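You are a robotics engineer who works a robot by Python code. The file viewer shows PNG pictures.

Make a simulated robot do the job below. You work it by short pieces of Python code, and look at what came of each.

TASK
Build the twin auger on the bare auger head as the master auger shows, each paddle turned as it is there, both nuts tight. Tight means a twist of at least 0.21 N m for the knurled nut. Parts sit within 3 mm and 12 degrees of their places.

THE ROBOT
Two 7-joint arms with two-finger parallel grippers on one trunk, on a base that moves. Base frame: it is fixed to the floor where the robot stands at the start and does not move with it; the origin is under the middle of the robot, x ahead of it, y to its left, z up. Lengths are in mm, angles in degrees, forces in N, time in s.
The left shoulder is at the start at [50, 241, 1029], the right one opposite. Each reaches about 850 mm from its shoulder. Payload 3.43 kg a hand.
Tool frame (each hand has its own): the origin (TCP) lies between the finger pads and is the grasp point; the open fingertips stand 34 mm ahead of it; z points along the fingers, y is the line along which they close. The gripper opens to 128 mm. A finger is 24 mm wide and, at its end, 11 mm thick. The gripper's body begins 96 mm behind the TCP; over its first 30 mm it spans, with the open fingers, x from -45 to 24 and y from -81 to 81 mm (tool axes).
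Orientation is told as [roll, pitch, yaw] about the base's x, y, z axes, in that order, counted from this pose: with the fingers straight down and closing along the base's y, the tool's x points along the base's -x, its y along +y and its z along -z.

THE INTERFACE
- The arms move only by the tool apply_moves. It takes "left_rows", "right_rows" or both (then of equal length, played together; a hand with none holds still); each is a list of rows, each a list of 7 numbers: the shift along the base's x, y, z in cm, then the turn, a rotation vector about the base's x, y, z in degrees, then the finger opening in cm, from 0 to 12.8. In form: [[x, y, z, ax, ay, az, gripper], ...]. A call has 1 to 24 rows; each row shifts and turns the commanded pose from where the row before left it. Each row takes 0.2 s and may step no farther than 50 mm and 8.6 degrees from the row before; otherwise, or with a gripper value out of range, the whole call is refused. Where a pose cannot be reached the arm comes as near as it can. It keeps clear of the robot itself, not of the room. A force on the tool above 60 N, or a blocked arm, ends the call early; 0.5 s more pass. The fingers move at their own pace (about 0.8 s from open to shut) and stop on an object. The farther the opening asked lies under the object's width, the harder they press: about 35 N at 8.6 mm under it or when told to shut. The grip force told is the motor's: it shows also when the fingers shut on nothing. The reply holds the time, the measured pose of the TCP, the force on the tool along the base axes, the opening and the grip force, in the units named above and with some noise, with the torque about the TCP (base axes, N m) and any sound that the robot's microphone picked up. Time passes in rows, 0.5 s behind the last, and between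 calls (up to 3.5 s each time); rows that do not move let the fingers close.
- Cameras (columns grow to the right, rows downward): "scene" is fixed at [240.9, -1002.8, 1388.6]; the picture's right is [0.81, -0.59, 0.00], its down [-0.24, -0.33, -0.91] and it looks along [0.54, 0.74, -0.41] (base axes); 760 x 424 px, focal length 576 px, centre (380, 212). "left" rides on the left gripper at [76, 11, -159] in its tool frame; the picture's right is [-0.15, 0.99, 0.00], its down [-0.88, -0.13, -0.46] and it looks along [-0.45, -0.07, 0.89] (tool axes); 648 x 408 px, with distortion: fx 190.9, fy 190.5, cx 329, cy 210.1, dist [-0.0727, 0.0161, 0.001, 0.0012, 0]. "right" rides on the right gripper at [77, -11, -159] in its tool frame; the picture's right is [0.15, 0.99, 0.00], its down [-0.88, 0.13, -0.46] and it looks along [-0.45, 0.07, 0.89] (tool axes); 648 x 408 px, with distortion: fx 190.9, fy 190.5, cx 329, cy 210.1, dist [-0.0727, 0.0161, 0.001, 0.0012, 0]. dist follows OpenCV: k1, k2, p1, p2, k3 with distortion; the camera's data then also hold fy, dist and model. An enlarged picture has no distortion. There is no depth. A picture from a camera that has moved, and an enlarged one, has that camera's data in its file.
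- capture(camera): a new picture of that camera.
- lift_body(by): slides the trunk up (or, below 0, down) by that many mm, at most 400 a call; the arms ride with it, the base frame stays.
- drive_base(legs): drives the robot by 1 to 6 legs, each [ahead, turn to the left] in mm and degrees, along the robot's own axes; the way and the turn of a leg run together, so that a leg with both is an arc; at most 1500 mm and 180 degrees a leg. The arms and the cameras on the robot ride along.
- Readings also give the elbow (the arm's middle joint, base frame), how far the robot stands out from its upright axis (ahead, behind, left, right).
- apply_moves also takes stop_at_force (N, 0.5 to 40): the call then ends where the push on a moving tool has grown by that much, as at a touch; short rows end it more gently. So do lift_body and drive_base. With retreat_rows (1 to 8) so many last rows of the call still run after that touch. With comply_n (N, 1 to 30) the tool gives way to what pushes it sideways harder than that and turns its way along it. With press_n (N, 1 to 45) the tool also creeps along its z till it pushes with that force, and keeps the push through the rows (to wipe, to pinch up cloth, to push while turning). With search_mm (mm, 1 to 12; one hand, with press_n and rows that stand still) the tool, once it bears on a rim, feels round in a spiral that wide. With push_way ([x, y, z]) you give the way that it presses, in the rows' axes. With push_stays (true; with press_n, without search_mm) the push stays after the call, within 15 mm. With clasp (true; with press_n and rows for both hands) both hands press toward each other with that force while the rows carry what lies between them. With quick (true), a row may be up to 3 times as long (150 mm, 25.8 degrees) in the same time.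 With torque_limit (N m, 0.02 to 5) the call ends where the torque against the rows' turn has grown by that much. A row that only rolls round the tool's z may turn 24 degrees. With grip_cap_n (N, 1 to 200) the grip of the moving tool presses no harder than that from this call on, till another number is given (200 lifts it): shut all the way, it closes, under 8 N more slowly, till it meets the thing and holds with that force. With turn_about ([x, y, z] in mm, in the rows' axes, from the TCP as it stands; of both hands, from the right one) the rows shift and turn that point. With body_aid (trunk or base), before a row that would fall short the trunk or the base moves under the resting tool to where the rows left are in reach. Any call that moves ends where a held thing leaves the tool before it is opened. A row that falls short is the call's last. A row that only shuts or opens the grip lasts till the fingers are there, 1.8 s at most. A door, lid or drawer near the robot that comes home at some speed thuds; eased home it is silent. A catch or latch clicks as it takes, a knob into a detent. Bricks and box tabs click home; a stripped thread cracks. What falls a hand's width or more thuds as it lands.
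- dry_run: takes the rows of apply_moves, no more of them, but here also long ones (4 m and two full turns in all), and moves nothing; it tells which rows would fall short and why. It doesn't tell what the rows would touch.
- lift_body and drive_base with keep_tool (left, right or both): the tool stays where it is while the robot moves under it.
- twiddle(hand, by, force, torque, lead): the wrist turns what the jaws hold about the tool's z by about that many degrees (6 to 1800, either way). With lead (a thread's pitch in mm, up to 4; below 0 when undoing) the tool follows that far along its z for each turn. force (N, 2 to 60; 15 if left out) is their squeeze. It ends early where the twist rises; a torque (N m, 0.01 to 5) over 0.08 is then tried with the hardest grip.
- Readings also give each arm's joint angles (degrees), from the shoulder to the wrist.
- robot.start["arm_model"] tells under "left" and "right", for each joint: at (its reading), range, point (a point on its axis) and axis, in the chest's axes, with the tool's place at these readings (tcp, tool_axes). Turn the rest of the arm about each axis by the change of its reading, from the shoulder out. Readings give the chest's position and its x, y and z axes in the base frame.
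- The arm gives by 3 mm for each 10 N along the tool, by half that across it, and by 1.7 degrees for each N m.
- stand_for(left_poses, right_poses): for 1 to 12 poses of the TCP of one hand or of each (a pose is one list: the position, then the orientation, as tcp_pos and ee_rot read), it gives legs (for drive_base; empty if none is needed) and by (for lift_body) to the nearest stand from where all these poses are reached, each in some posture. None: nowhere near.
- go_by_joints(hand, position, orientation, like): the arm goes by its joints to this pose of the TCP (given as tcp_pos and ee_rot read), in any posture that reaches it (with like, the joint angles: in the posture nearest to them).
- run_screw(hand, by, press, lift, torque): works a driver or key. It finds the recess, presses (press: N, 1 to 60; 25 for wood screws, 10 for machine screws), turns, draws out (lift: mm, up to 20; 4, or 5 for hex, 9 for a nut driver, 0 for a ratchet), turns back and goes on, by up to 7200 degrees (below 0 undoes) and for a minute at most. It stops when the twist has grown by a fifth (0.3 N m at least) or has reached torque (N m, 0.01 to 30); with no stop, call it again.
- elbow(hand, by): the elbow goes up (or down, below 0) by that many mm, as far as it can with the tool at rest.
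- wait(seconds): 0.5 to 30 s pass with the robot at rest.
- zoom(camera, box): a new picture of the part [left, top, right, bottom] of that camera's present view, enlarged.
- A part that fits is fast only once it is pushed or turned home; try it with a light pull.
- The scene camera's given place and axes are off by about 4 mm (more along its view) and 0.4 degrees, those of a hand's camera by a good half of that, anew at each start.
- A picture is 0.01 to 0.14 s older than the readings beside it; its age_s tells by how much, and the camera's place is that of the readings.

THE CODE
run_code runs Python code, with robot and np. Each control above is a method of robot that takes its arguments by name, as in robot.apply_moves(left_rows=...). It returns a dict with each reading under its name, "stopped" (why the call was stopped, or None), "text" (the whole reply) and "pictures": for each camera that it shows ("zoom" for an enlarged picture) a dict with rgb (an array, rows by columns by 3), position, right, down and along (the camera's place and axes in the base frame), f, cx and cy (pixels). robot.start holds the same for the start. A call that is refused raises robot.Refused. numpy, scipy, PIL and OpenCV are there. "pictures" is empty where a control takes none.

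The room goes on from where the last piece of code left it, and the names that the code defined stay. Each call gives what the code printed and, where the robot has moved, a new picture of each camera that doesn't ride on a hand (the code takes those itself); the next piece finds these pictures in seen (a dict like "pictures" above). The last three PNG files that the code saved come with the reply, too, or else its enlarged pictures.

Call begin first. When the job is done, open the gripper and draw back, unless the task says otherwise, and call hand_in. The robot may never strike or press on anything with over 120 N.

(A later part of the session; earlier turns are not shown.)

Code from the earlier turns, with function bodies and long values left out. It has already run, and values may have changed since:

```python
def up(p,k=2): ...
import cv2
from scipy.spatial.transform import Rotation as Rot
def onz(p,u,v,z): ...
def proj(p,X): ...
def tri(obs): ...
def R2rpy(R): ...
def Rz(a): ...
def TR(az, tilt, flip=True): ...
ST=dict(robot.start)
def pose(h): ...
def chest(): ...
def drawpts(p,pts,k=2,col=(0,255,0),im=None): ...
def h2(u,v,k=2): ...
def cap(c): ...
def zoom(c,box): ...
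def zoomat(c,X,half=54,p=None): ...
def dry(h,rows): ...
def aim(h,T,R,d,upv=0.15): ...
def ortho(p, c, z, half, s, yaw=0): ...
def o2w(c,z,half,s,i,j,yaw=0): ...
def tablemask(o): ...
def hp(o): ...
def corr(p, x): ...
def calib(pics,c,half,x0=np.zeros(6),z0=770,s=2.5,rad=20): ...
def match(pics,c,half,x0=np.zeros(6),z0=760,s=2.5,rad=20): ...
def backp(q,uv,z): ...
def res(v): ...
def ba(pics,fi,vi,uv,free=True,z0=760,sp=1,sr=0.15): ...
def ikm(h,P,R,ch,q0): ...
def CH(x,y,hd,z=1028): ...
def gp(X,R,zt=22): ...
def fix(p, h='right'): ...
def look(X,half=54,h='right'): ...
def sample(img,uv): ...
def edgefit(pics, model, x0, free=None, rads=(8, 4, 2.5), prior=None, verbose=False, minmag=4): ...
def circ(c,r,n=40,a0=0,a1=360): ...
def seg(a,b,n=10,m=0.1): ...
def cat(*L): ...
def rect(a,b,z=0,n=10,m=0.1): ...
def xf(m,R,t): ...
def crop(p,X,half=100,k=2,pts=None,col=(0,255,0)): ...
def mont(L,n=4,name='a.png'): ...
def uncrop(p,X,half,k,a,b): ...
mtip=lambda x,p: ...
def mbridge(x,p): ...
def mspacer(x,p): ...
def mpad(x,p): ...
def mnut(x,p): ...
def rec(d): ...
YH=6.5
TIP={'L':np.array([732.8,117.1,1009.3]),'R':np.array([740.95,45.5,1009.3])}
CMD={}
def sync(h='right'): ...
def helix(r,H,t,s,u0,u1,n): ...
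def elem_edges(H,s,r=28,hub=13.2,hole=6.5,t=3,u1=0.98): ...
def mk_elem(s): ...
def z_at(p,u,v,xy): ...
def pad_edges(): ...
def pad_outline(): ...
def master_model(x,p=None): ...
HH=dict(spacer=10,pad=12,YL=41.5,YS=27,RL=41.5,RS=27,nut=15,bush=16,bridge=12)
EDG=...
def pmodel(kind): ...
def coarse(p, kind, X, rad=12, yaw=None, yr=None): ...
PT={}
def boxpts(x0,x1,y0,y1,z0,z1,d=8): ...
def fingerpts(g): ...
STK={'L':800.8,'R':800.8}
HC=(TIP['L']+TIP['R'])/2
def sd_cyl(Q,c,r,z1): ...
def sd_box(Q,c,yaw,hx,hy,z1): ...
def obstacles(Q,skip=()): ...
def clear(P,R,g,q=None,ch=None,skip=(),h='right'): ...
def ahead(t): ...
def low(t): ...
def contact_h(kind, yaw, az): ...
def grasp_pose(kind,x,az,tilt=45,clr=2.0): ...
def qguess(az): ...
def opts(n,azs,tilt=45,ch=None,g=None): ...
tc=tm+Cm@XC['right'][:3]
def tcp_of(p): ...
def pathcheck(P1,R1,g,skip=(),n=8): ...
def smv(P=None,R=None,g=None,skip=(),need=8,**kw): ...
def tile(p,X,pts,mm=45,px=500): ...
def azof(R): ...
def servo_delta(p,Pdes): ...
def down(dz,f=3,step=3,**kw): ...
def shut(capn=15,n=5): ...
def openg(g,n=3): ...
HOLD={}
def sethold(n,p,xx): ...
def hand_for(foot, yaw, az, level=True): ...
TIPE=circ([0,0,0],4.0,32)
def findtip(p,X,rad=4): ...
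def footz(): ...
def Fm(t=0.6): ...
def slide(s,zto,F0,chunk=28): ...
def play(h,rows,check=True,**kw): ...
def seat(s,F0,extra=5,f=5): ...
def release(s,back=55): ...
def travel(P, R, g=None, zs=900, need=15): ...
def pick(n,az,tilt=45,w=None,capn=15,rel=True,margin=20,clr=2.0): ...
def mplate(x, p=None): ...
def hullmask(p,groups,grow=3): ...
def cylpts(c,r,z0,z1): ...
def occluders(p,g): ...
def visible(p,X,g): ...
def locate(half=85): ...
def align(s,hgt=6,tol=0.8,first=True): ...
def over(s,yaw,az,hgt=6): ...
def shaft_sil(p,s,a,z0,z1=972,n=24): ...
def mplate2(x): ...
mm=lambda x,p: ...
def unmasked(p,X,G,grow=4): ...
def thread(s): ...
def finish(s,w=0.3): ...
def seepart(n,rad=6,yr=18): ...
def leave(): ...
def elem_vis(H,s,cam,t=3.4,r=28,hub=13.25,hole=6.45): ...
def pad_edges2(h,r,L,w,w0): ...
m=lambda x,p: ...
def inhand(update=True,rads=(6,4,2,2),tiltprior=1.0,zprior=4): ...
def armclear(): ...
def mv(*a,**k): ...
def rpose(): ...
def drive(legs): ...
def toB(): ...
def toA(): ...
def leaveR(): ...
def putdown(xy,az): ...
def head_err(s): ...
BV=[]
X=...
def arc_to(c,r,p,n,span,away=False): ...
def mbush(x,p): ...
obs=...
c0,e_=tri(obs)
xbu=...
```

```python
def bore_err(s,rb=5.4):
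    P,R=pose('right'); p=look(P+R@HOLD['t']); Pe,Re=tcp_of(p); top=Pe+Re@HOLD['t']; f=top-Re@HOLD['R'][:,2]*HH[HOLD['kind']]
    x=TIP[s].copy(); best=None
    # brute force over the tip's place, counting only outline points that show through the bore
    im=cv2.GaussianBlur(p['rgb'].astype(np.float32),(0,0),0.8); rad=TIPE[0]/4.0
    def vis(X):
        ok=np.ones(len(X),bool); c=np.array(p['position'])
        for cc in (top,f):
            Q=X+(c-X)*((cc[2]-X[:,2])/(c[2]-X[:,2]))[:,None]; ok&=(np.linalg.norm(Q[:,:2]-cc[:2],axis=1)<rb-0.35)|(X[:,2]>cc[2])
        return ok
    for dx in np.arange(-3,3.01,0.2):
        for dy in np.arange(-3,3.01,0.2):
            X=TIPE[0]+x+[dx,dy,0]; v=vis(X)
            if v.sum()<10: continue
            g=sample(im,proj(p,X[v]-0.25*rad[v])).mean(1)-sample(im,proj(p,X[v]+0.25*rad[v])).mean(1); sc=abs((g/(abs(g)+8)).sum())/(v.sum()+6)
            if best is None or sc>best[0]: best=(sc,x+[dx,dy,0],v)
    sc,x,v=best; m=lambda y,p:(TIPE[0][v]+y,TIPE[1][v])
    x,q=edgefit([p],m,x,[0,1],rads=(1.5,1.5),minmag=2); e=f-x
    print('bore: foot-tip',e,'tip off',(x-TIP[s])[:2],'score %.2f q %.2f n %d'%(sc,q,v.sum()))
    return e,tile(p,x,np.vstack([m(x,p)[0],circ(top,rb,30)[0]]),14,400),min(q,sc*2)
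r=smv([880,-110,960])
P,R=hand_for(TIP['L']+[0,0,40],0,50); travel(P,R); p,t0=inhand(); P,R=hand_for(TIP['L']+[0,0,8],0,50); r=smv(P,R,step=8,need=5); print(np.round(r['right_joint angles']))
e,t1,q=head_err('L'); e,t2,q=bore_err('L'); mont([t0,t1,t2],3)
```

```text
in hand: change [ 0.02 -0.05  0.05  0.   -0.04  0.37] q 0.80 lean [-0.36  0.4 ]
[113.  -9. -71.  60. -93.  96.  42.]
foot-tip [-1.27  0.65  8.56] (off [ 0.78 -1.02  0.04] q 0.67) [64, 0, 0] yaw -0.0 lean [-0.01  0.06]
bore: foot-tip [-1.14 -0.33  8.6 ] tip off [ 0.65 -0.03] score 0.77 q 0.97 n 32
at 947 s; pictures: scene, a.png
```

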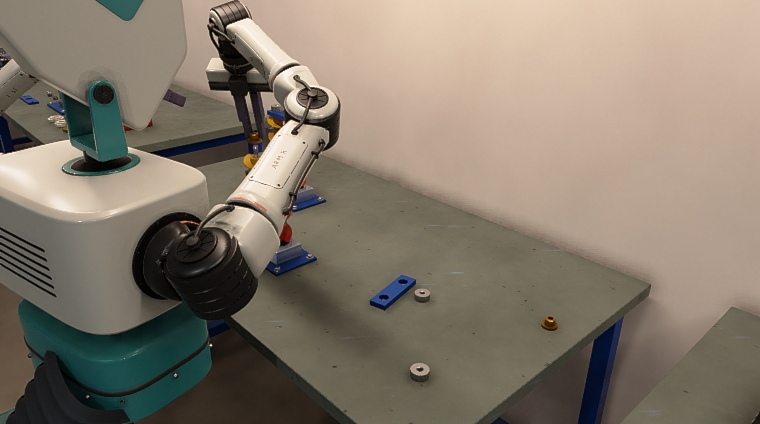

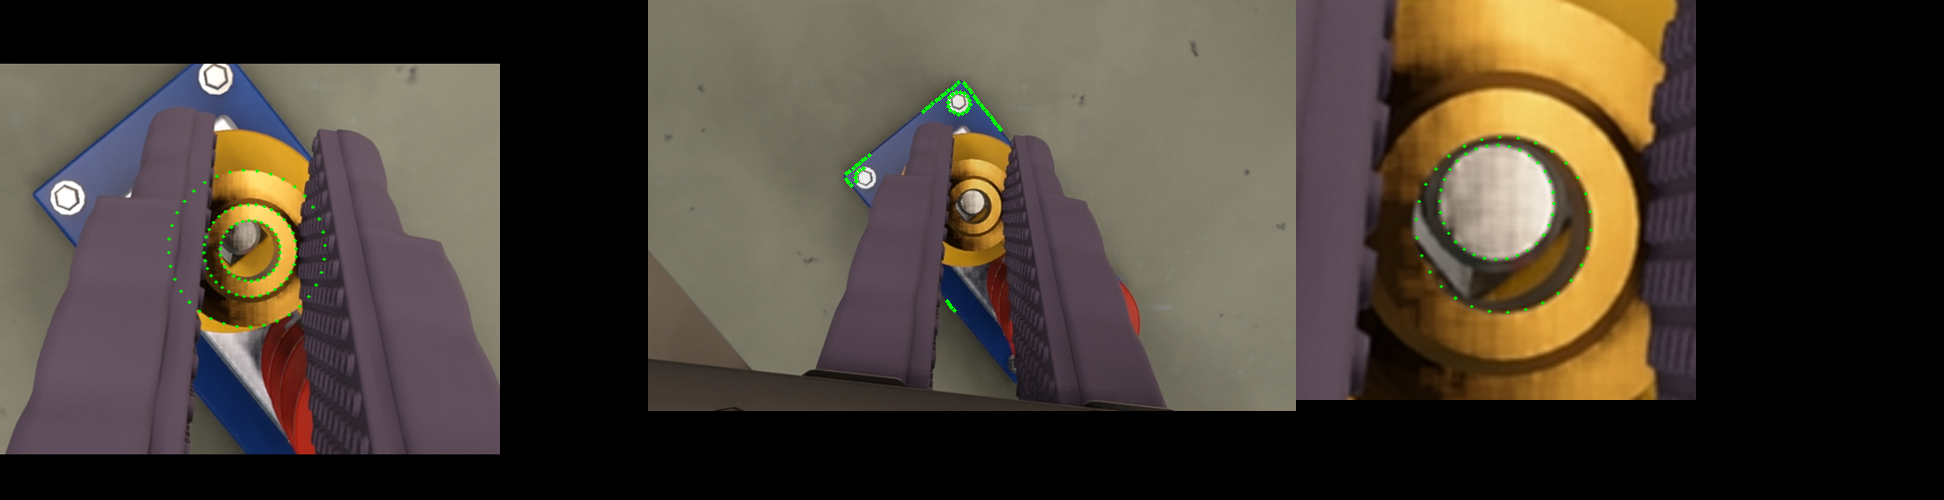

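```python
def bore_align(s,hgt=3,tol=0.45,rb=5.4,n=7):
    for i in range(n):
        e,t,q=bore_err(s,rb)
        if q<0.5: mont([t]); raise RuntimeError('tip unclear')
        if np.linalg.norm(e[:2])<tol and abs(e[2]-hgt)<2: break
        if i<n-1: r=mv(CMD['right'][0]+np.r_[-e[:2]*(0.9 if np.linalg.norm(e[:2])>1 else 0.7),(hgt-e[2]) if abs(e[2]-hgt)>1.5 else 0],step=2,stop_at_force=4)
    return e,t
def bush_on(s):
    e,t1=bore_align(s)
    r=down(e[2]+6,f=3.5,step=1.5); F,T=Fm(); print('in',footz()-TIP[s][2],F,bool(r['stopped']))
    e,t2,q=bore_err(s); mont([t1,t2],4,'b.png')
    if r['stopped'] and e[2]>-2.5: return False
    F0=np.array([0,0,-0.3]); ok=slide(s,STK[s]+4,F0,chunk=9)
    if not ok: return False
    seat(s,F0); p,t=inhand(False); Pe,Re=tcp_of(p); zf=(Pe+Re@(HOLD['t']-HOLD['R'][:,2]*18))[2]; print('foot by readings',zf)
    if abs(zf-STK[s])>3: return False
    openg(ST['right_finger_gap']+16,4); r=mv(CMD['right'][0]+[0,0,45],step=5,stop_at_force=4); HOLD.clear()
    p=look(np.r_[TIP[s][:2],1000],70); mont([t,p['rgb']],4,'c.png'); return True
print(bush_on('L'))
```

```text
bore: foot-tip [-1.14 -0.33  8.6 ] tip off [ 0.65 -0.03] score 0.77 q 0.97 n 32
bore: foot-tip [-0.69  0.83  2.44] tip off [0.13 1.  ] score 0.78 q 1.00 n 32
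bore: foot-tip [-0.78  0.9   2.39] tip off [ 1.48 -0.41] score 0.78 q 1.00 n 32
bore: foot-tip [ 0.67 -0.66  3.09] tip off [0.01 0.27] score 0.69 q 0.88 n 26
bore: foot-tip [-0.06  0.05  2.84] tip off [0.12 0.22] score 0.77 q 1.00 n 32
in -6.4440518264000275 [-0.8  0.5 -1.5] False
bore: foot-tip [ 0.15 -0.43 -6.91] tip off [0.22 0.06] score 0.79 q 0.97 n 32
  foot 993.9 F [ 0.   0.  -0.4] T [-0.01  0.02 -0.01] gap 16.9 
  foot 986.0 F [ 0.2  0.  -1. ] T [ 0.03  0.02 -0.04] gap 16.9 
seat: foot 982.1 expected 982.0 F [ 0.4 -0.1  1.5] stop
in hand: change [-0.01  0.01  0.03  0.   -0.06  0.05] q 0.69 lean [-0.    0.15]
foot by readings 982.8042506893712
True
at 961 s; pictures: scene, b.png, c.png
```

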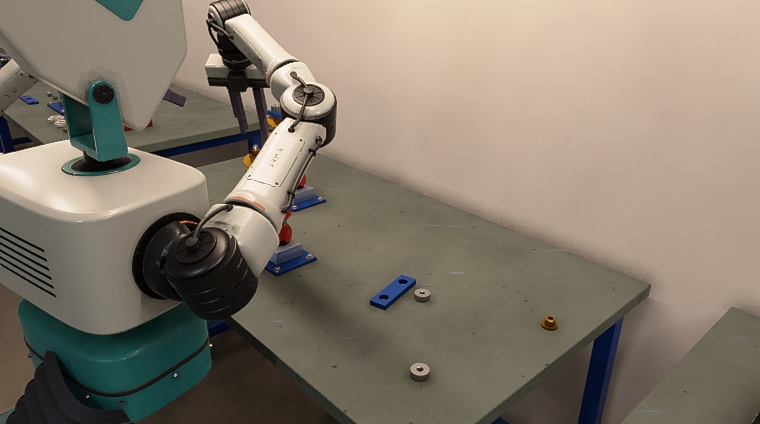

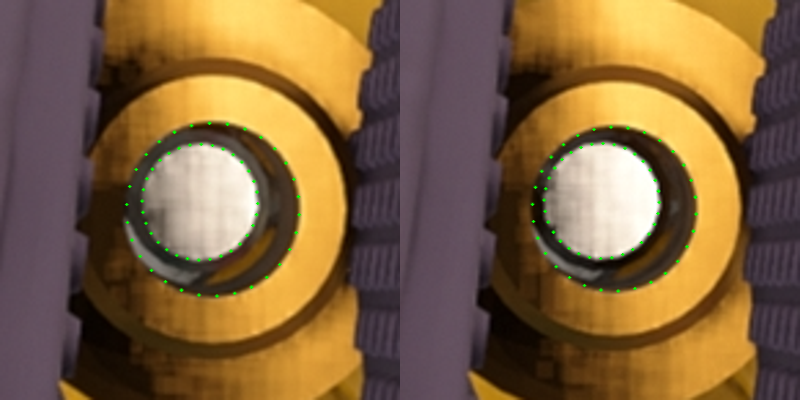

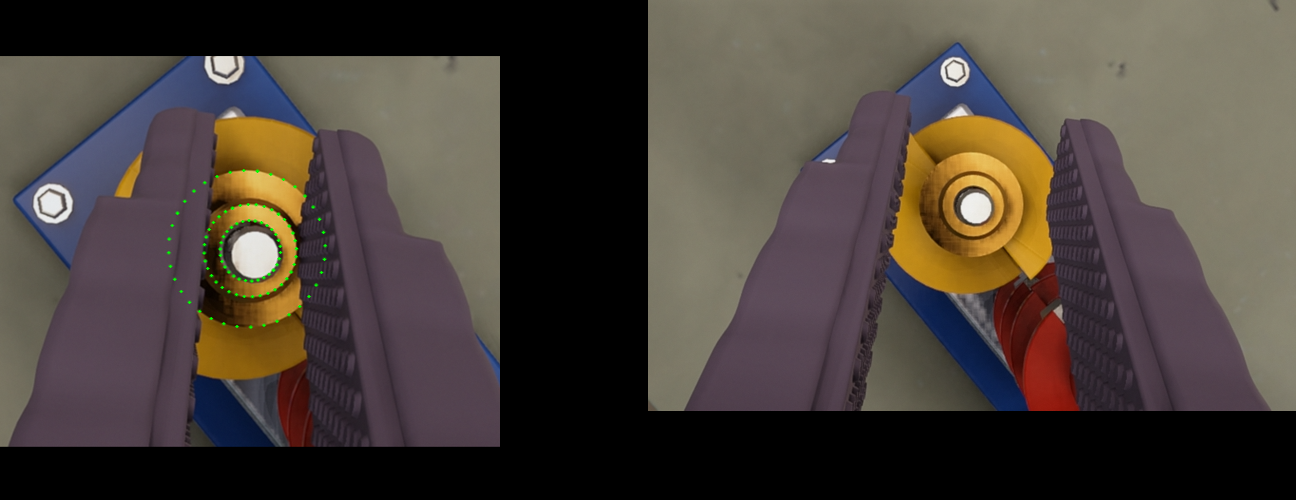

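```python
smv(CMD['right'][0]+[0,0,25]); smv([850,-120,1080]); 
r=smv([980,-400,950],TR(15,24))
opts('bush2',[0,15,30],24,g=40)
pick('bush2',10,tilt=24,w=19,margin=20,clr=6.8,capn=12)
```

```text
bush2 az 0 tilt 24 margin 48 [  89   68  -92   79 -102   67   33] (153, 'nut1')
bush2 az 15 tilt 24 margin 51 [ 90  70 -93  76 -94  64  12] (168, 'nut1')
bush2 az 30 tilt 24 margin 51 [ 89  69 -92  71 -85  64 -10] (181, 'nut2')
bush2 seen [1026.67 -478.47  777.56    0.  ] shift [-1.04 -1.77 -0.44  0.  ] score 0.71 0.99
bush2 seen [1026.52 -477.75  777.78    0.  ] shift [-0.15  0.72 -0.22  0.  ] score 0.63 0.90
bush2 seen [1025.88 -477.93  777.66    0.  ] shift [-0.64 -0.18 -0.34  0.  ] score 0.63 0.95
left to go [-0.96  0.16  0.3 ]
grip 18.4 10.2 [-0.2, 0.2, 0.3]
bush2 seen [1026.12 -478.52  778.18    0.  ] shift [ 0.24 -0.6   0.18  0.  ] score 0.60 0.88
in hand: change [ 0.02  0.08 -0.06  0.    0.   -0.13] q 0.86 lean [-0.01 -0.15]
weight [-0.7  0.5 -0.9] gap 18.4
at 979 s; pictures: scene, a.png
```

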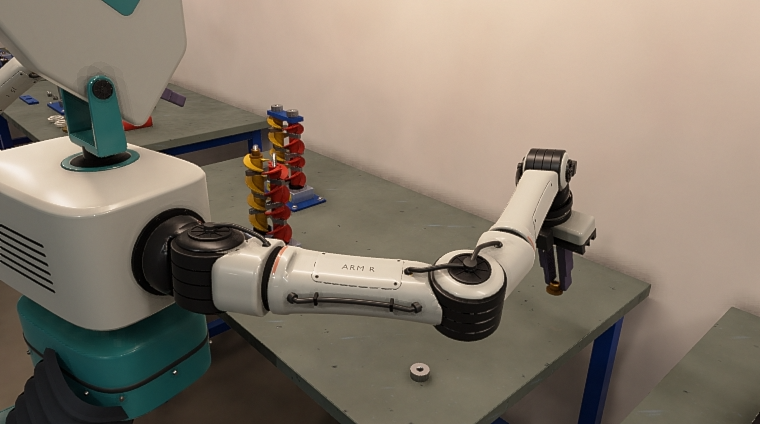

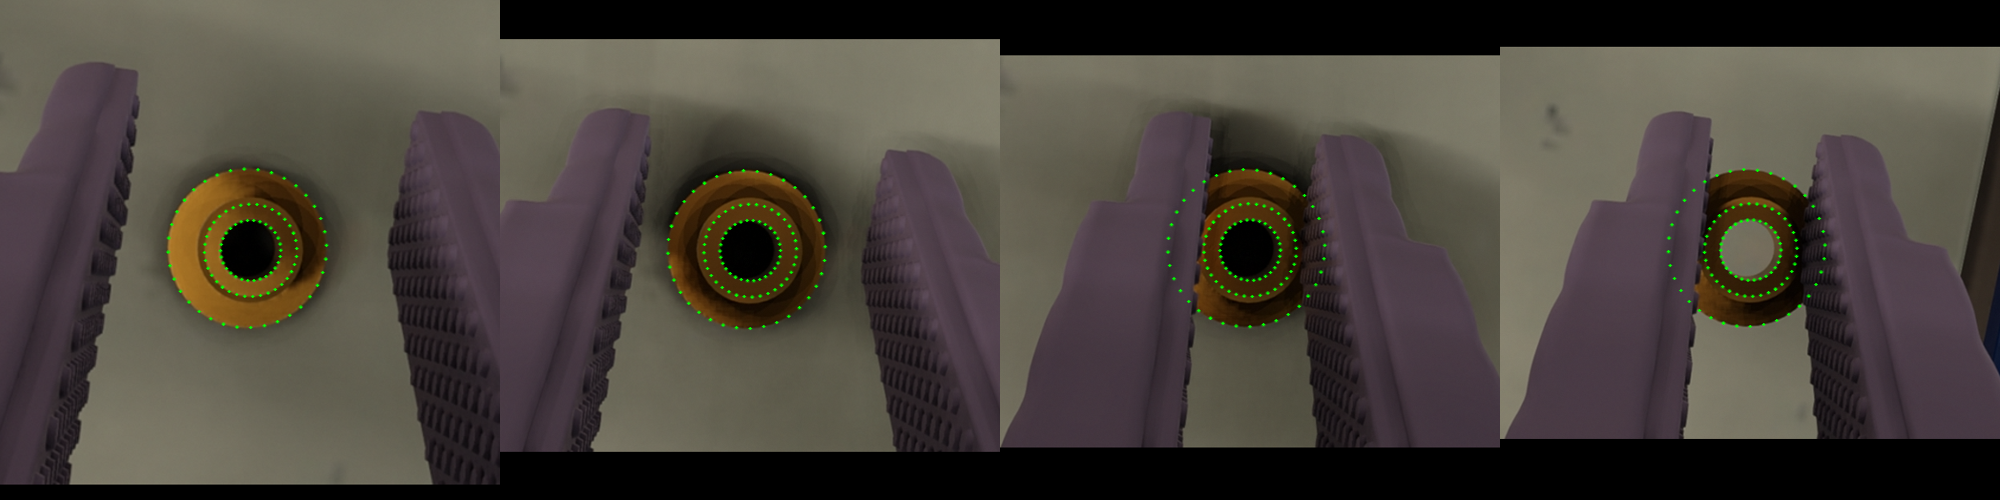

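```python
r=smv([880,-140,960],TR(50,24))
P,R=hand_for(TIP['R']+[0,0,40],0,60); travel(P,R); p,t0=inhand(); P,R=hand_for(TIP['R']+[0,0,8],0,60); r=smv(P,R,step=8,need=5); print(np.round(r['right_joint angles']))
print(bush_on('R'))
```

```text
in hand: change [ 0.03 -0.01  0.08  0.   -0.11  0.09] q 0.86 lean [0.18 0.05]
[110.   6. -69.  80. -88.  97.  36.]
bore: foot-tip [-2.76 -1.86  6.88] tip off [0.15 0.74] score 0.68 q 0.94 n 16
bore: foot-tip [0.75 0.86 2.03] tip off [0.1  0.45] score 0.72 q 1.00 n 23
bore: foot-tip [0.43 0.35 4.07] tip off [-1.16 -0.16] score 0.73 q 0.91 n 32
bore: foot-tip [ 0.37 -0.29  3.88] tip off [ 1.07 -0.26] score 0.74 q 0.84 n 32
bore: foot-tip [ 0.48 -0.35  3.63] tip off [-0.18  0.23] score 0.71 q 0.88 n 32
bore: foot-tip [-0.36  0.37  4.03] tip off [0.56 0.59] score 0.79 q 1.00 n 32
bore: foot-tip [-0.63  0.6   4.03] tip off [0.8  0.36] score 0.78 q 1.00 n 32
in -5.919319144613837 [0.3 0.2 0.6] False
bore: foot-tip [ 0.08 -0.59 -6.87] tip off [-0.07  0.09] score 0.80 q 1.00 n 32
  foot 994.4 F [ 0.   0.1 -0.5] T [0.01 0.01 0.02] gap 18.4 
  foot 986.0 F [-0.2 -0.5  0.3] T [ 0.03 -0.03 -0.01] gap 18.4 
seat: foot 981.5 expected 982.0 F [-0.1 -0.3  0.3] stop
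in hand: change [-0.01 -0.06  0.47  0.   -0.21  0.04] q 0.83 lean [0.34 0.2 ]
foot by readings 981.8301245419755
True
at 1003 s; pictures: scene, b.png, c.png
```

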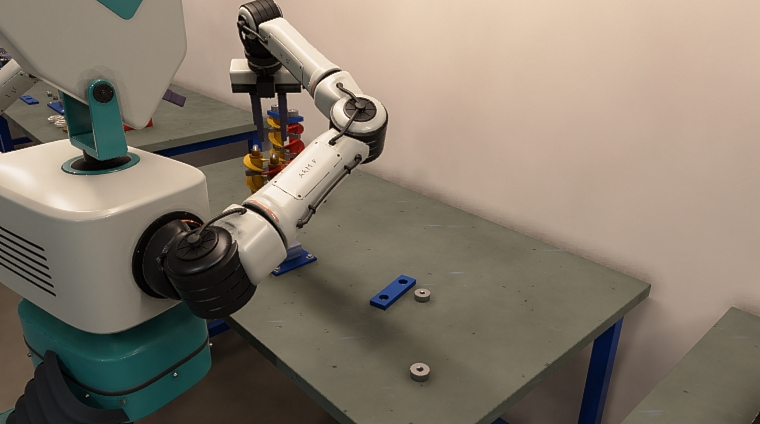

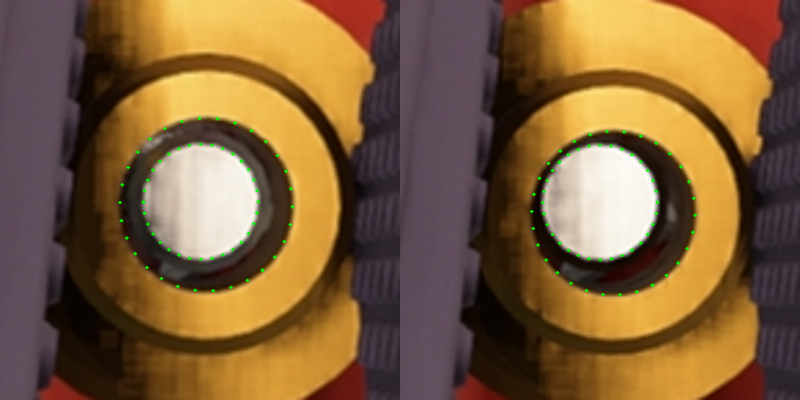

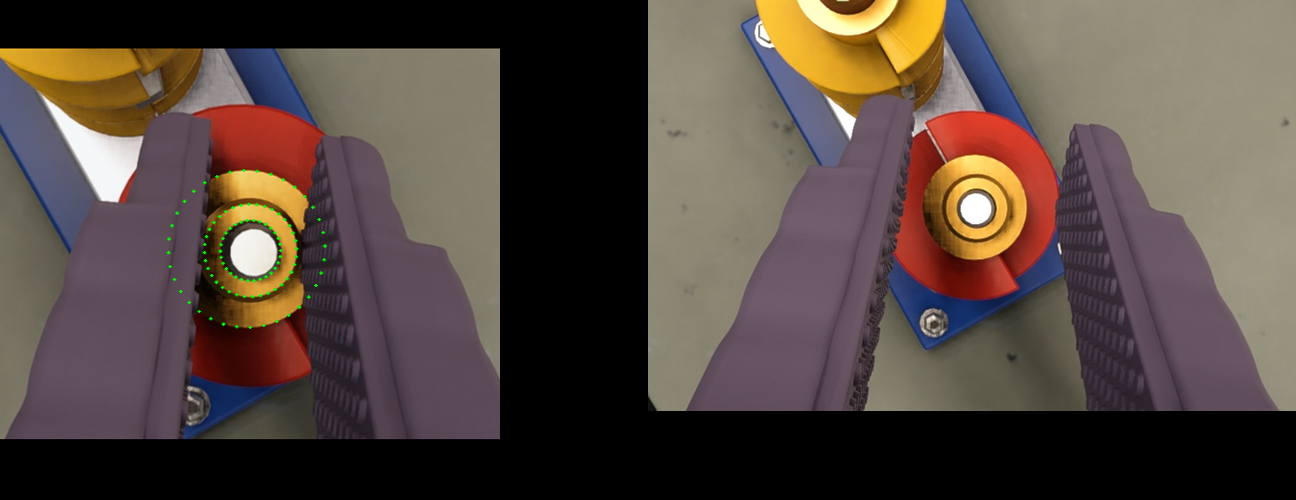

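```python
smv(CMD['right'][0]+[0,0,25]); smv([840,-140,1080])
r=smv([850,-225,900],TR(20,24),g=50)
p,t1,q,xx=seepart('bridge'); p,t2,q,xx=seepart('nut1'); mont([t1,t2],4,'b.png')
opts('bridge',[PT['bridge'][1][3]],24,g=48)
```

```text
bridge seen [ 855.42 -222.94  773.2    20.18] shift [-1.46 -1.99  1.2   0.04] score 0.82 1.00
nut1 seen [ 892.42 -269.05  774.9     0.  ] shift [-0.9  -2.07 -0.1   0.  ] score 0.49 0.53
bridge az 20.183795875104305 tilt 24 margin 26 [  91   55  -94  118 -113   76   66] (5, 'nut1')
at 1008 s; pictures: scene, b.png
```

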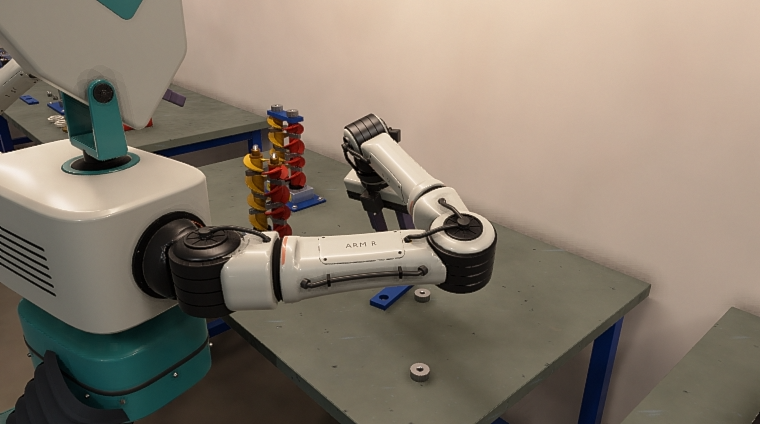

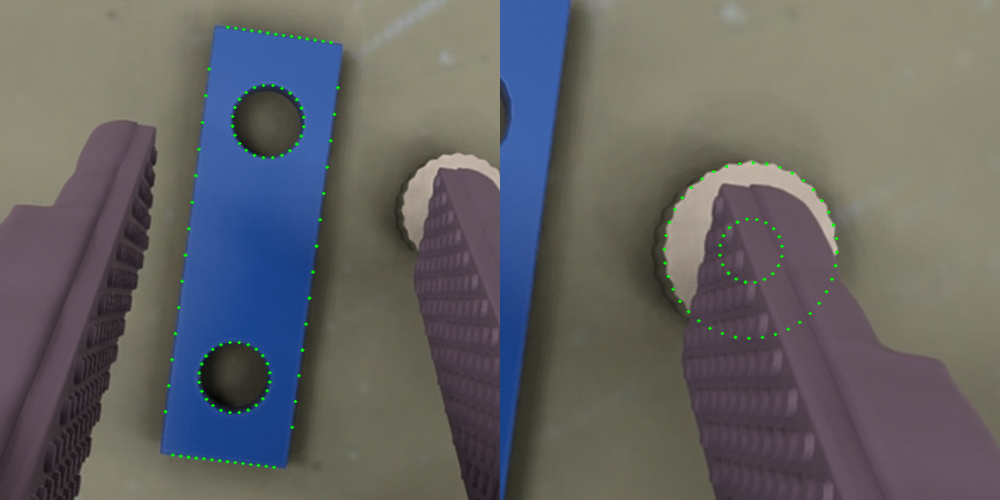

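```python
pick('bridge',PT['bridge'][1][3],tilt=24,w=36,margin=10,clr=1.5,capn=20)
```

```text
bridge seen [ 855.91 -222.66  772.17   20.17] shift [ 0.49  0.28  0.17 -0.01] score 0.82 0.97
bridge seen [ 856.57 -222.79  772.35   20.13] shift [ 0.66 -0.13  0.35 -0.04] score 0.62 0.66
bridge seen [ 856.66 -222.96  773.88   20.04] shift [ 0.09 -0.17  1.88 -0.09] score 0.59 0.62
left to go [-0.33  0.2   0.54]
grip 35.7 17.3 [0.5, -0.2, -0.2]
bridge seen [ 856.78 -223.14  773.03   20.09] shift [ 0.12 -0.18  1.03  0.05] score 0.57 0.64
in hand: change [ 0.    0.04  0.11  0.03 -1.21 -0.08] q 0.66 lean [1.18 0.35]
weight [-0.3 -1.3 -1.6] gap 35.7
at 1019 s; pictures: scene, a.png
```

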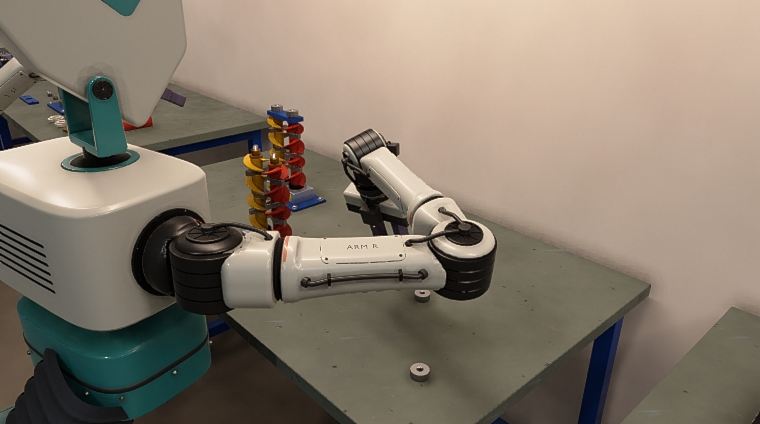

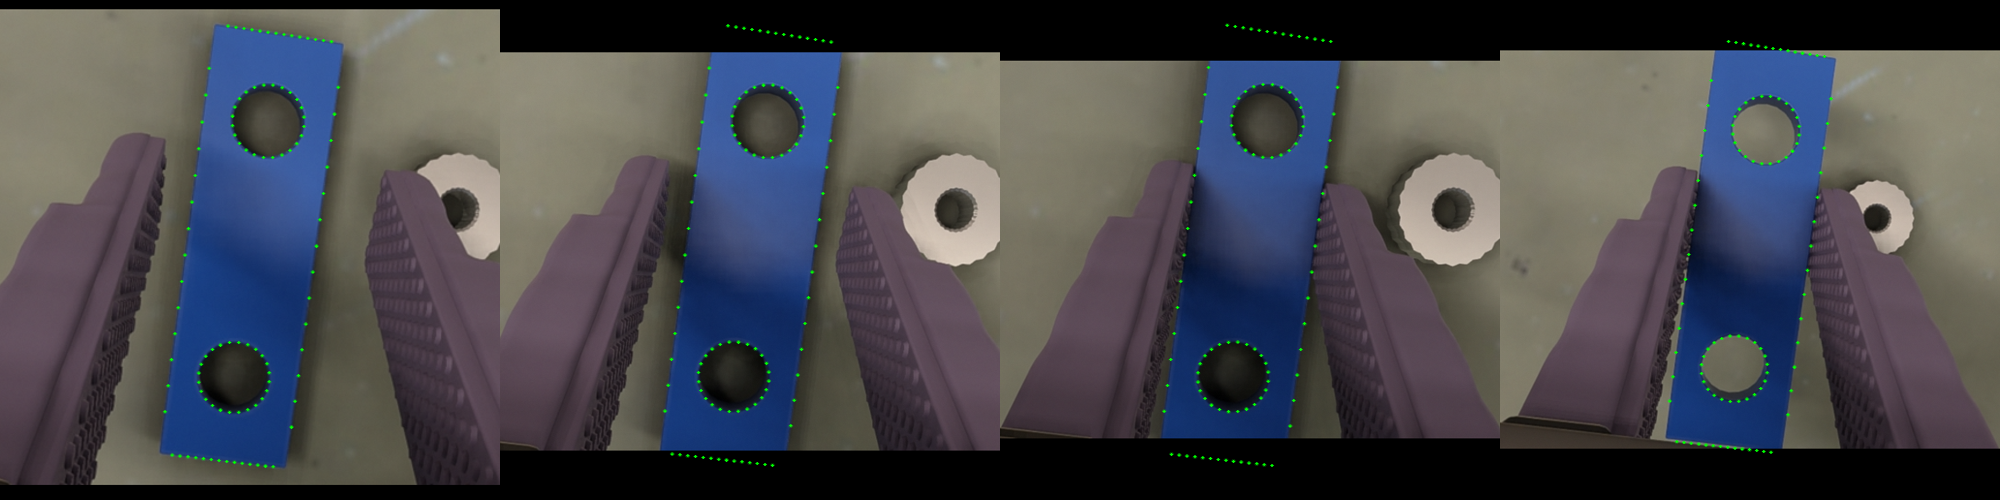

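```python
EDG['bridge']=cat(seg([-55,18,0],[55,18,0],20,0),seg([-55,-18,0],[55,-18,0],20,0),seg([60,-16,0],[60,16,0],14,0),circ([36,0,0],10,30),circ([-36,0,0],10,30))
r=smv([860,-150,950],TR(60,24)); p,t0=inhand(tiltprior=0.2)
P,R=hand_for(HC+[0,0,45],YH+90,96); travel(P,R); p,t1=inhand(tiltprior=0.2); P,R=hand_for(HC+[0,0,5],YH+90,96); r=smv(P,R,step=8,need=5); print(np.round(r['right_joint angles']))
def bridge_err():
    P,R=pose('right'); p=look(P+R@HOLD['t'],80); Pe,Re=tcp_of(p); Rp=Re@HOLD['R']; f=Pe+Re@HOLD['t']-Rp[:,2]*12; E=[];pts=[]
    for s in 'LR':
        X,q=findtip(p,TIP[s],3); hs=[f+sg*36*Rp[:,0] for sg in (1,-1)]; hc=min(hs,key=lambda a:np.linalg.norm(a-X)); E.append(hc-X); pts.append(TIPE[0]+X); print(s,'hole-tip',hc-X,'q %.2f'%q)
    e=(E[0]+E[1])/2; dy=np.degrees(-((E[0]-E[1])@(Rz(YH)@[1,0,0]))/72); print('mean',e,'yaw err %.2f'%dy)
    return e,dy,drawpts(p,np.vstack(pts),1)
e,dy,t2=bridge_err(); mont([t0,t1,t2],3)
up(zoomat('left',HC,54)).save('b.png')
```

```text
in hand: change [-0.19  0.18 -0.57  0.02  1.44 -2.57] q 0.83 lean [ 1.92 -1.84]
in hand: change [-0.16 -0.12  0.75 -0.02 -0.1  -1.83] q 0.74 lean [1.66 0.24]
[109.   2. -70.  68. -80.  92.  -8.]
L hole-tip [ 0.28 -0.71  5.14] q 1.00
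R hole-tip [0.59 0.25 5.22] q 0.50
mean [ 0.44 -0.23  5.18] yaw err 0.33
at 1027 s; pictures: scene, a.png, b.png
```

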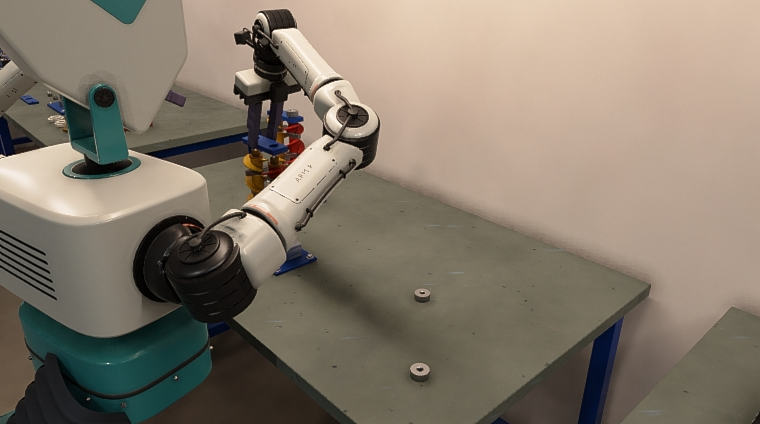

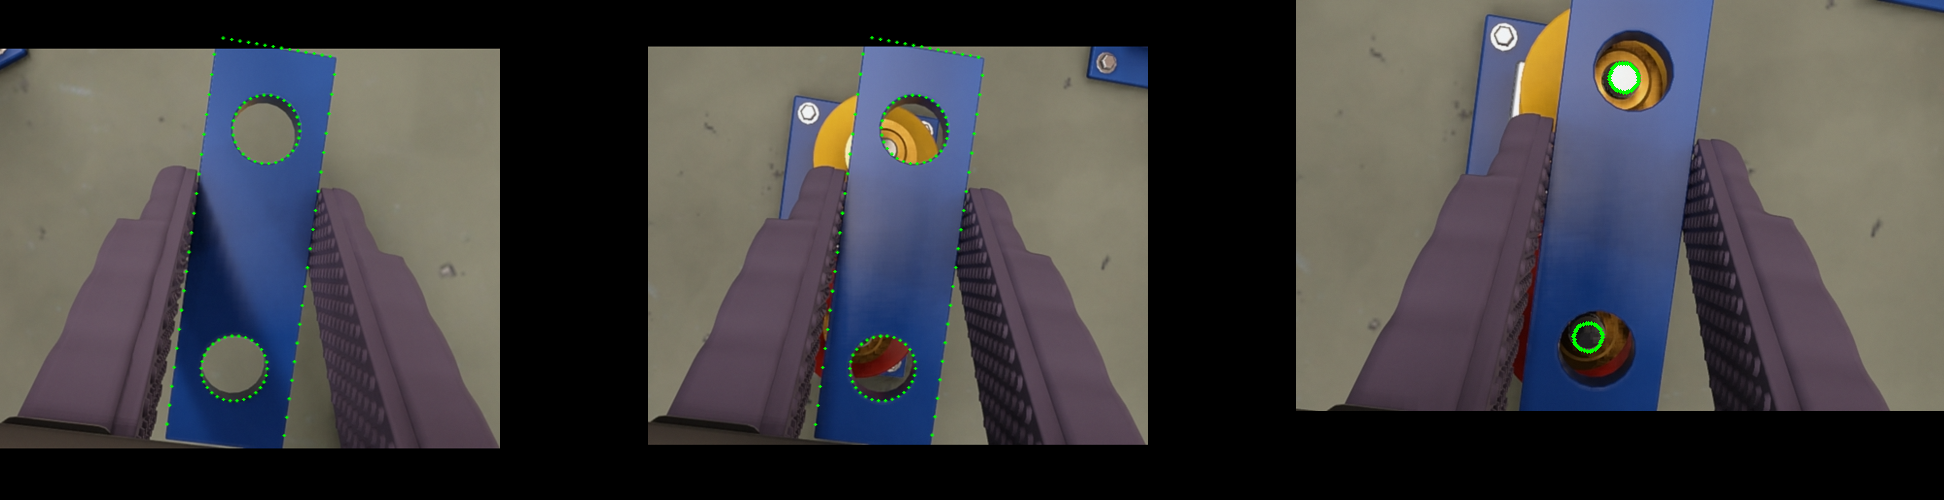

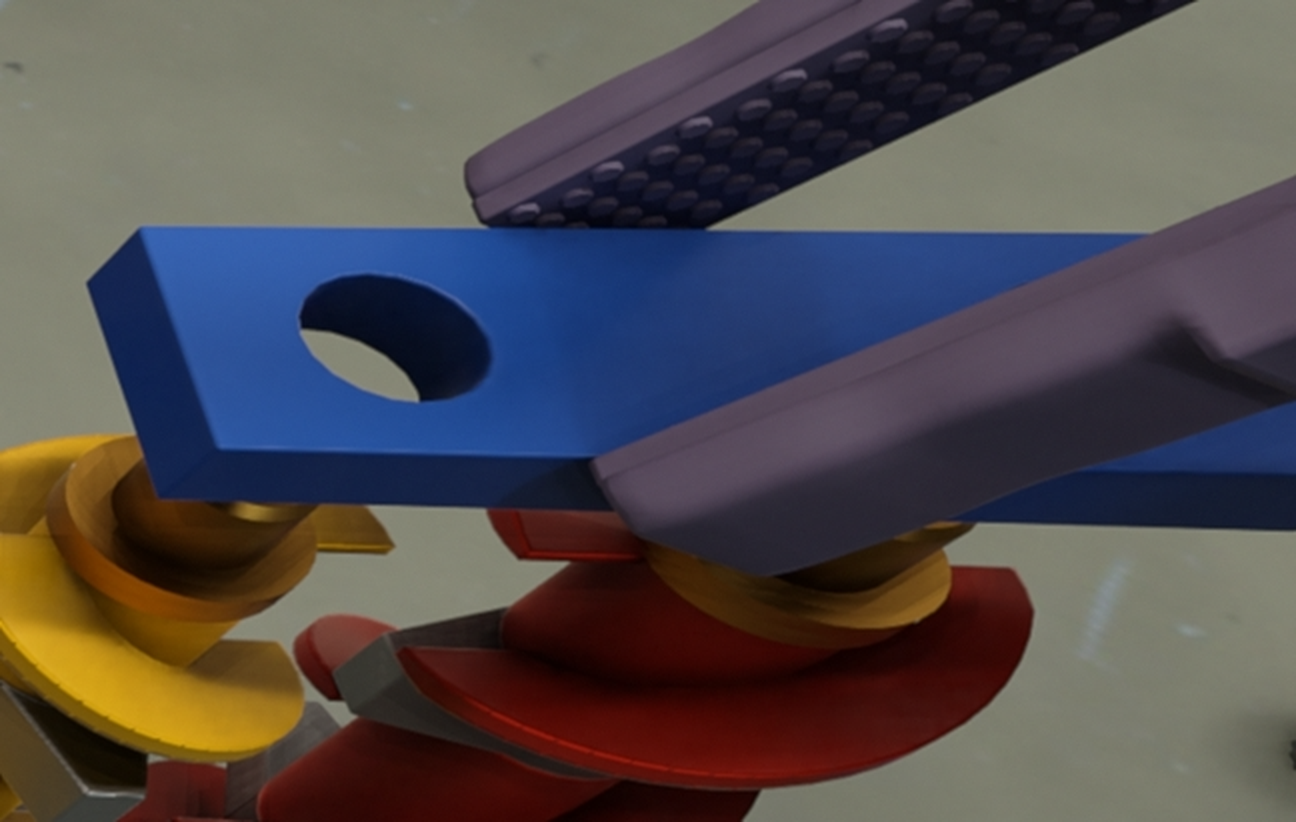

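```python
print(R2rpy(CMD['right'][1]),HOLD['R'],HOLD['t'])
Rh=HOLD['R']; yv=Rh[:,1]*np.sign(Rh[1,1]); HOLD['R']=Rot.from_rotvec(np.cross(yv,[0,1,0])).as_matrix()@Rh
p,t0=inhand(tiltprior=2)
P,R=hand_for(HC+[0,0,8],YH+90,96); r=smv(P,R,step=2,astep=1,need=5); print(R2rpy(R))
p,t1=inhand(tiltprior=2); e,dy,t2=bridge_err(); mont([t1,t2],3)
```

```text
[  4.99  23.73 -81.5 ] [[ 0.91  0.03  0.4 ]
 [-0.   -1.    0.08]
 [ 0.4  -0.07 -0.91]] [-7.    0.77 23.77]
in hand: change [-0.04 -0.04 -0.55  0.   -0.12 -0.04] q 0.71 lean [-4.24 -0.34]
[  0.06  23.93 -83.48]
in hand: change [ 0.    0.03  0.12  0.04 -0.01 -0.03] q 0.69 lean [-0.28 -0.11]
L hole-tip [-0.49 -1.27  7.27] q 1.00
R hole-tip [-0.08 -1.2   7.18] q 0.94
mean [-0.28 -1.24  7.22] yaw err 0.33
at 1028 s; pictures: scene, a.png
```

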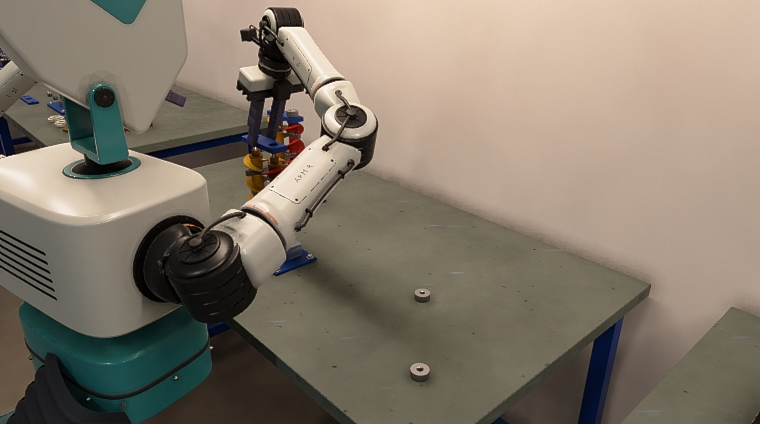

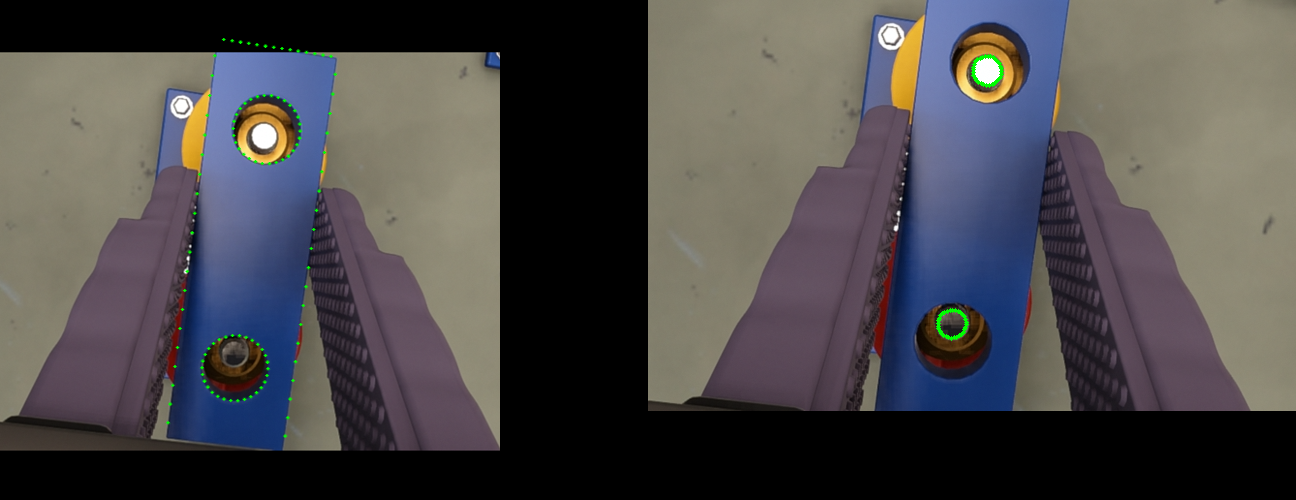

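```python
r=mv(CMD['right'][0]-e+[0,0,-5.5],Rz(-dy)@CMD['right'][1],step=2.5,stop_at_force=4); print(r['stopped'])
for i in range(4):
    e,dy,t=bridge_err()
    if np.linalg.norm(e[:2])<0.5 and abs(dy)<0.4: break
    if i<3: r=mv(CMD['right'][0]-np.r_[e[:2]*0.7,0],Rz(-dy*0.7)@CMD['right'][1],step=2,stop_at_force=4)
r=down(footz()-995,f=5,step=1.5); F,T=Fm(); print(footz(),F,T,bool(r['stopped']))
if footz()<997.5:
    S_=dict(STK); STK['L']=987; F0=np.array([0,0,-1.4]); slide('L',990,F0,chunk=6); seat('L',F0); STK.update(S_)
e,dy,t2=bridge_err(); mont([t,t2]); up(zoomat('left',HC-[0,0,10],60)).save('b.png')
```

```text
None
L hole-tip [-0.55  0.04 -4.21] q 1.00
R hole-tip [-0.79  0.29 -4.52] q 0.62
mean [-0.67  0.17 -4.36] yaw err -0.16
L hole-tip [-0.06 -0.18 -4.79] q 1.00
R hole-tip [-0.45  0.58 -5.11] q 0.38
mean [-0.26  0.2  -4.95] yaw err -0.24
994.9999999999999 [-0.4 -0.5 -0.9] [-0.01 -0.04 -0.04] False
  foot 990.0 F [0.1 0.4 0.7] T [-0.01 -0.01 -0.01] gap 35.7 
seat: foot 988.0 expected 987.0 F [-0.2  0.   1.3] stop
L hole-tip [  0.53  -0.6  -21.64] q 1.00
R hole-tip [  0.35   0.13 -21.88] q 0.53
mean [  0.44  -0.24 -21.76] yaw err -0.08
at 1036 s; pictures: scene, a.png, b.png
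```

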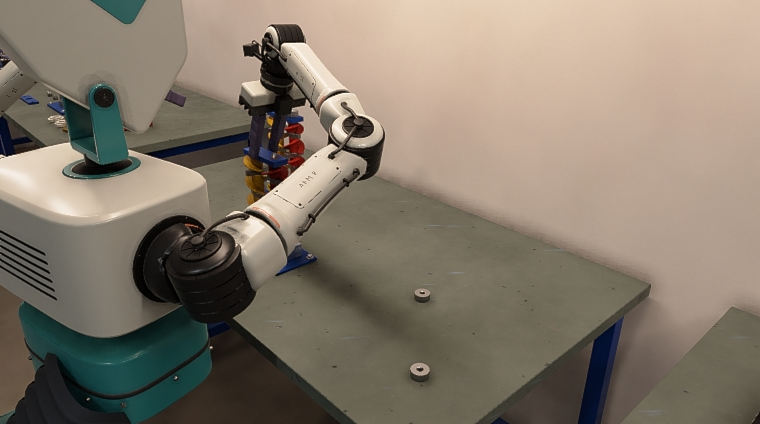

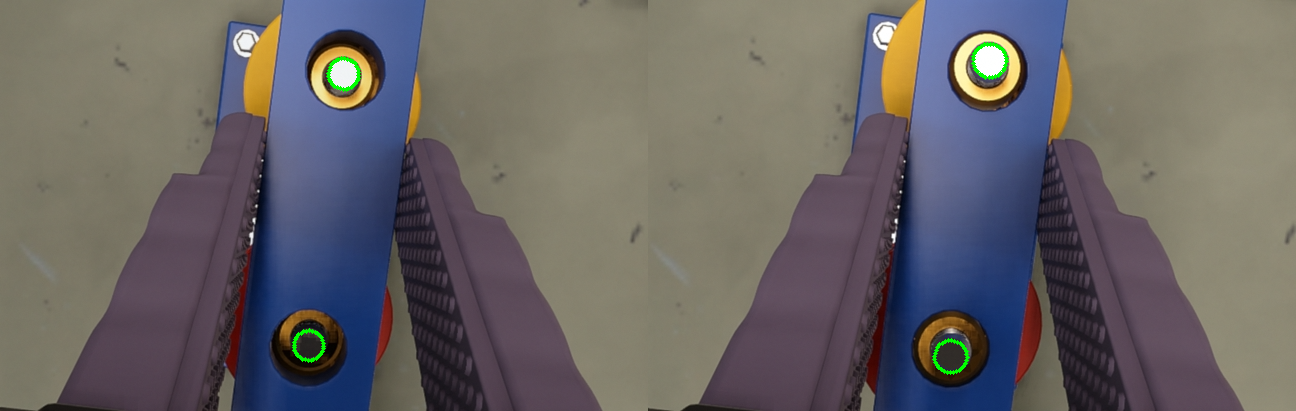

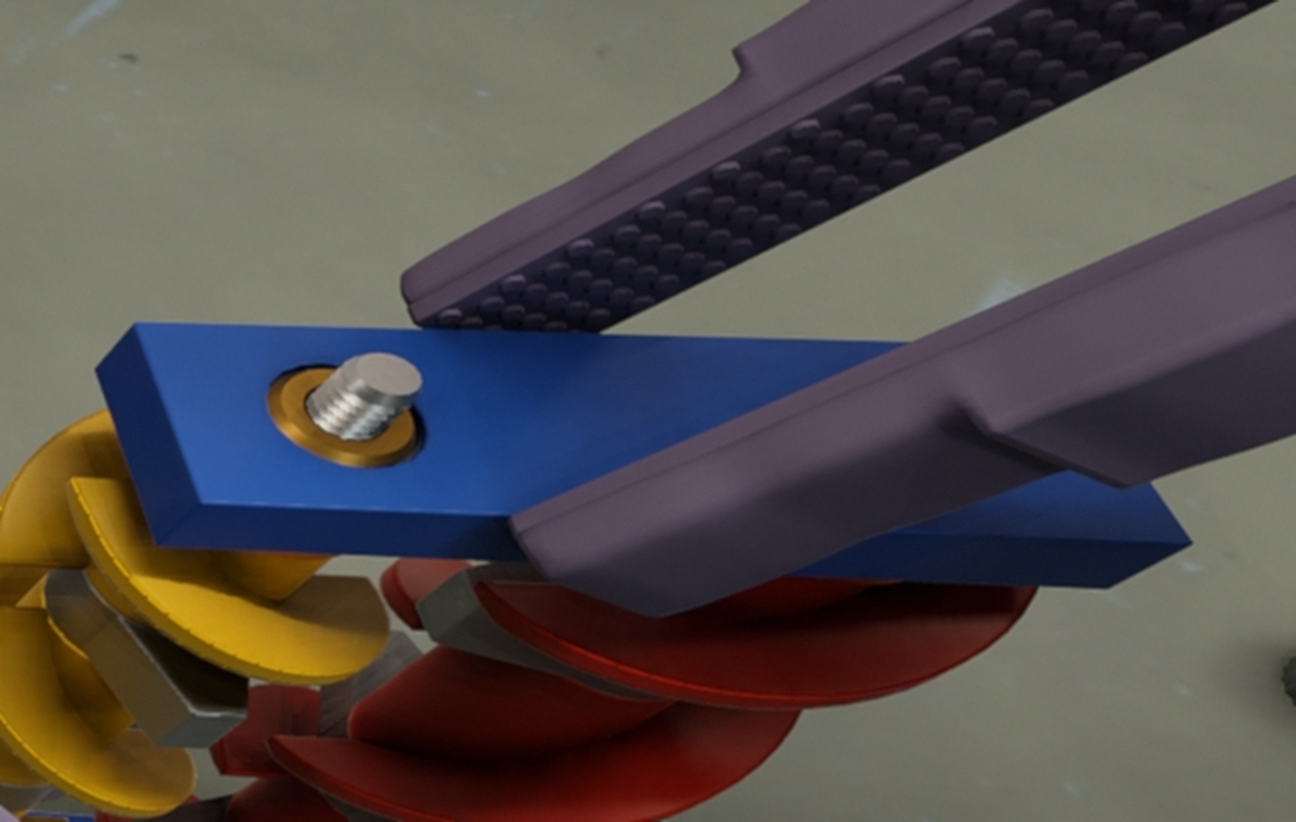

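```python
openg(ST['right_finger_gap']+14,4); r=mv(CMD['right'][0]+[0,0,50],step=5,stop_at_force=4); HOLD.clear()
PT['bridgeon']=['bridge',np.r_[HC[:2],1000,YH+90]]
p=look(HC,100); up(p).save('a.png'); up(zoomat('left',HC-[0,0,10],70)).save('b.png')
smv(CMD['right'][0]+[0,0,20]); smv([820,-160,1100])
for st in ((313,-178,19,1200),(297,-37,10,1130),(297,-37,10,1180),(310,-37,20,1180)):
    out=[]
    for X in ([733,117,1040],[741,45,1040],[733,117,1100],[893,-267,796],[740,-446,796]):
        q,m=ikm('right',np.array(X,float),TR(50,0),CH(*st),qguess(50)); out.append((round(m),q.round().astype(int).tolist()))
    print(st); [print('   ',o) for o in out]
```

```text
(313, -178, 19, 1200)
    (0, [104, -23, -101, 37, -69, 91, 28])
    (18, [108, -5, -103, 65, -67, 85, 36])
    (-5, [107, -23, -90, 33, -76, 99, 27])
    (45, [76, 42, -99, 78, -97, 70, 7])
    (26, [68, 83, -100, 118, -109, 63, 9])
(297, -37, 10, 1130)
    (18, [118, -5, -103, 65, -58, 89, 27])
    (25, [117, 9, -100, 80, -63, 90, 29])
    (16, [122, -7, -99, 57, -56, 97, 24])
    (37, [82, 46, -96, 73, -92, 78, -12])
    (40, [83, 87, -100, 104, -95, 73, -22])
(297, -37, 10, 1180)
    (19, [111, -4, -100, 69, -67, 87, 31])
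    (31, [113, 9, -103, 84, -66, 84, 31])
    (18, [118, -5, -100, 64, -60, 91, 27])
    (43, [78, 43, -98, 69, -93, 72, -14])
    (44, [75, 83, -101, 100, -97, 65, -21])
(310, -37, 20, 1180)
    (29, [112, 11, -100, 85, -68, 86, 42])
    (35, [119, 22, -109, 98, -64, 80, 39])
    (27, [121, 9, -103, 80, -59, 88, 37])
    (46, [76, 63, -98, 85, -95, 69, -7])
    (36, [73, 102, -105, 108, -97, 59, -22])
at 1043 s; pictures: scene, a.png, b.png
```

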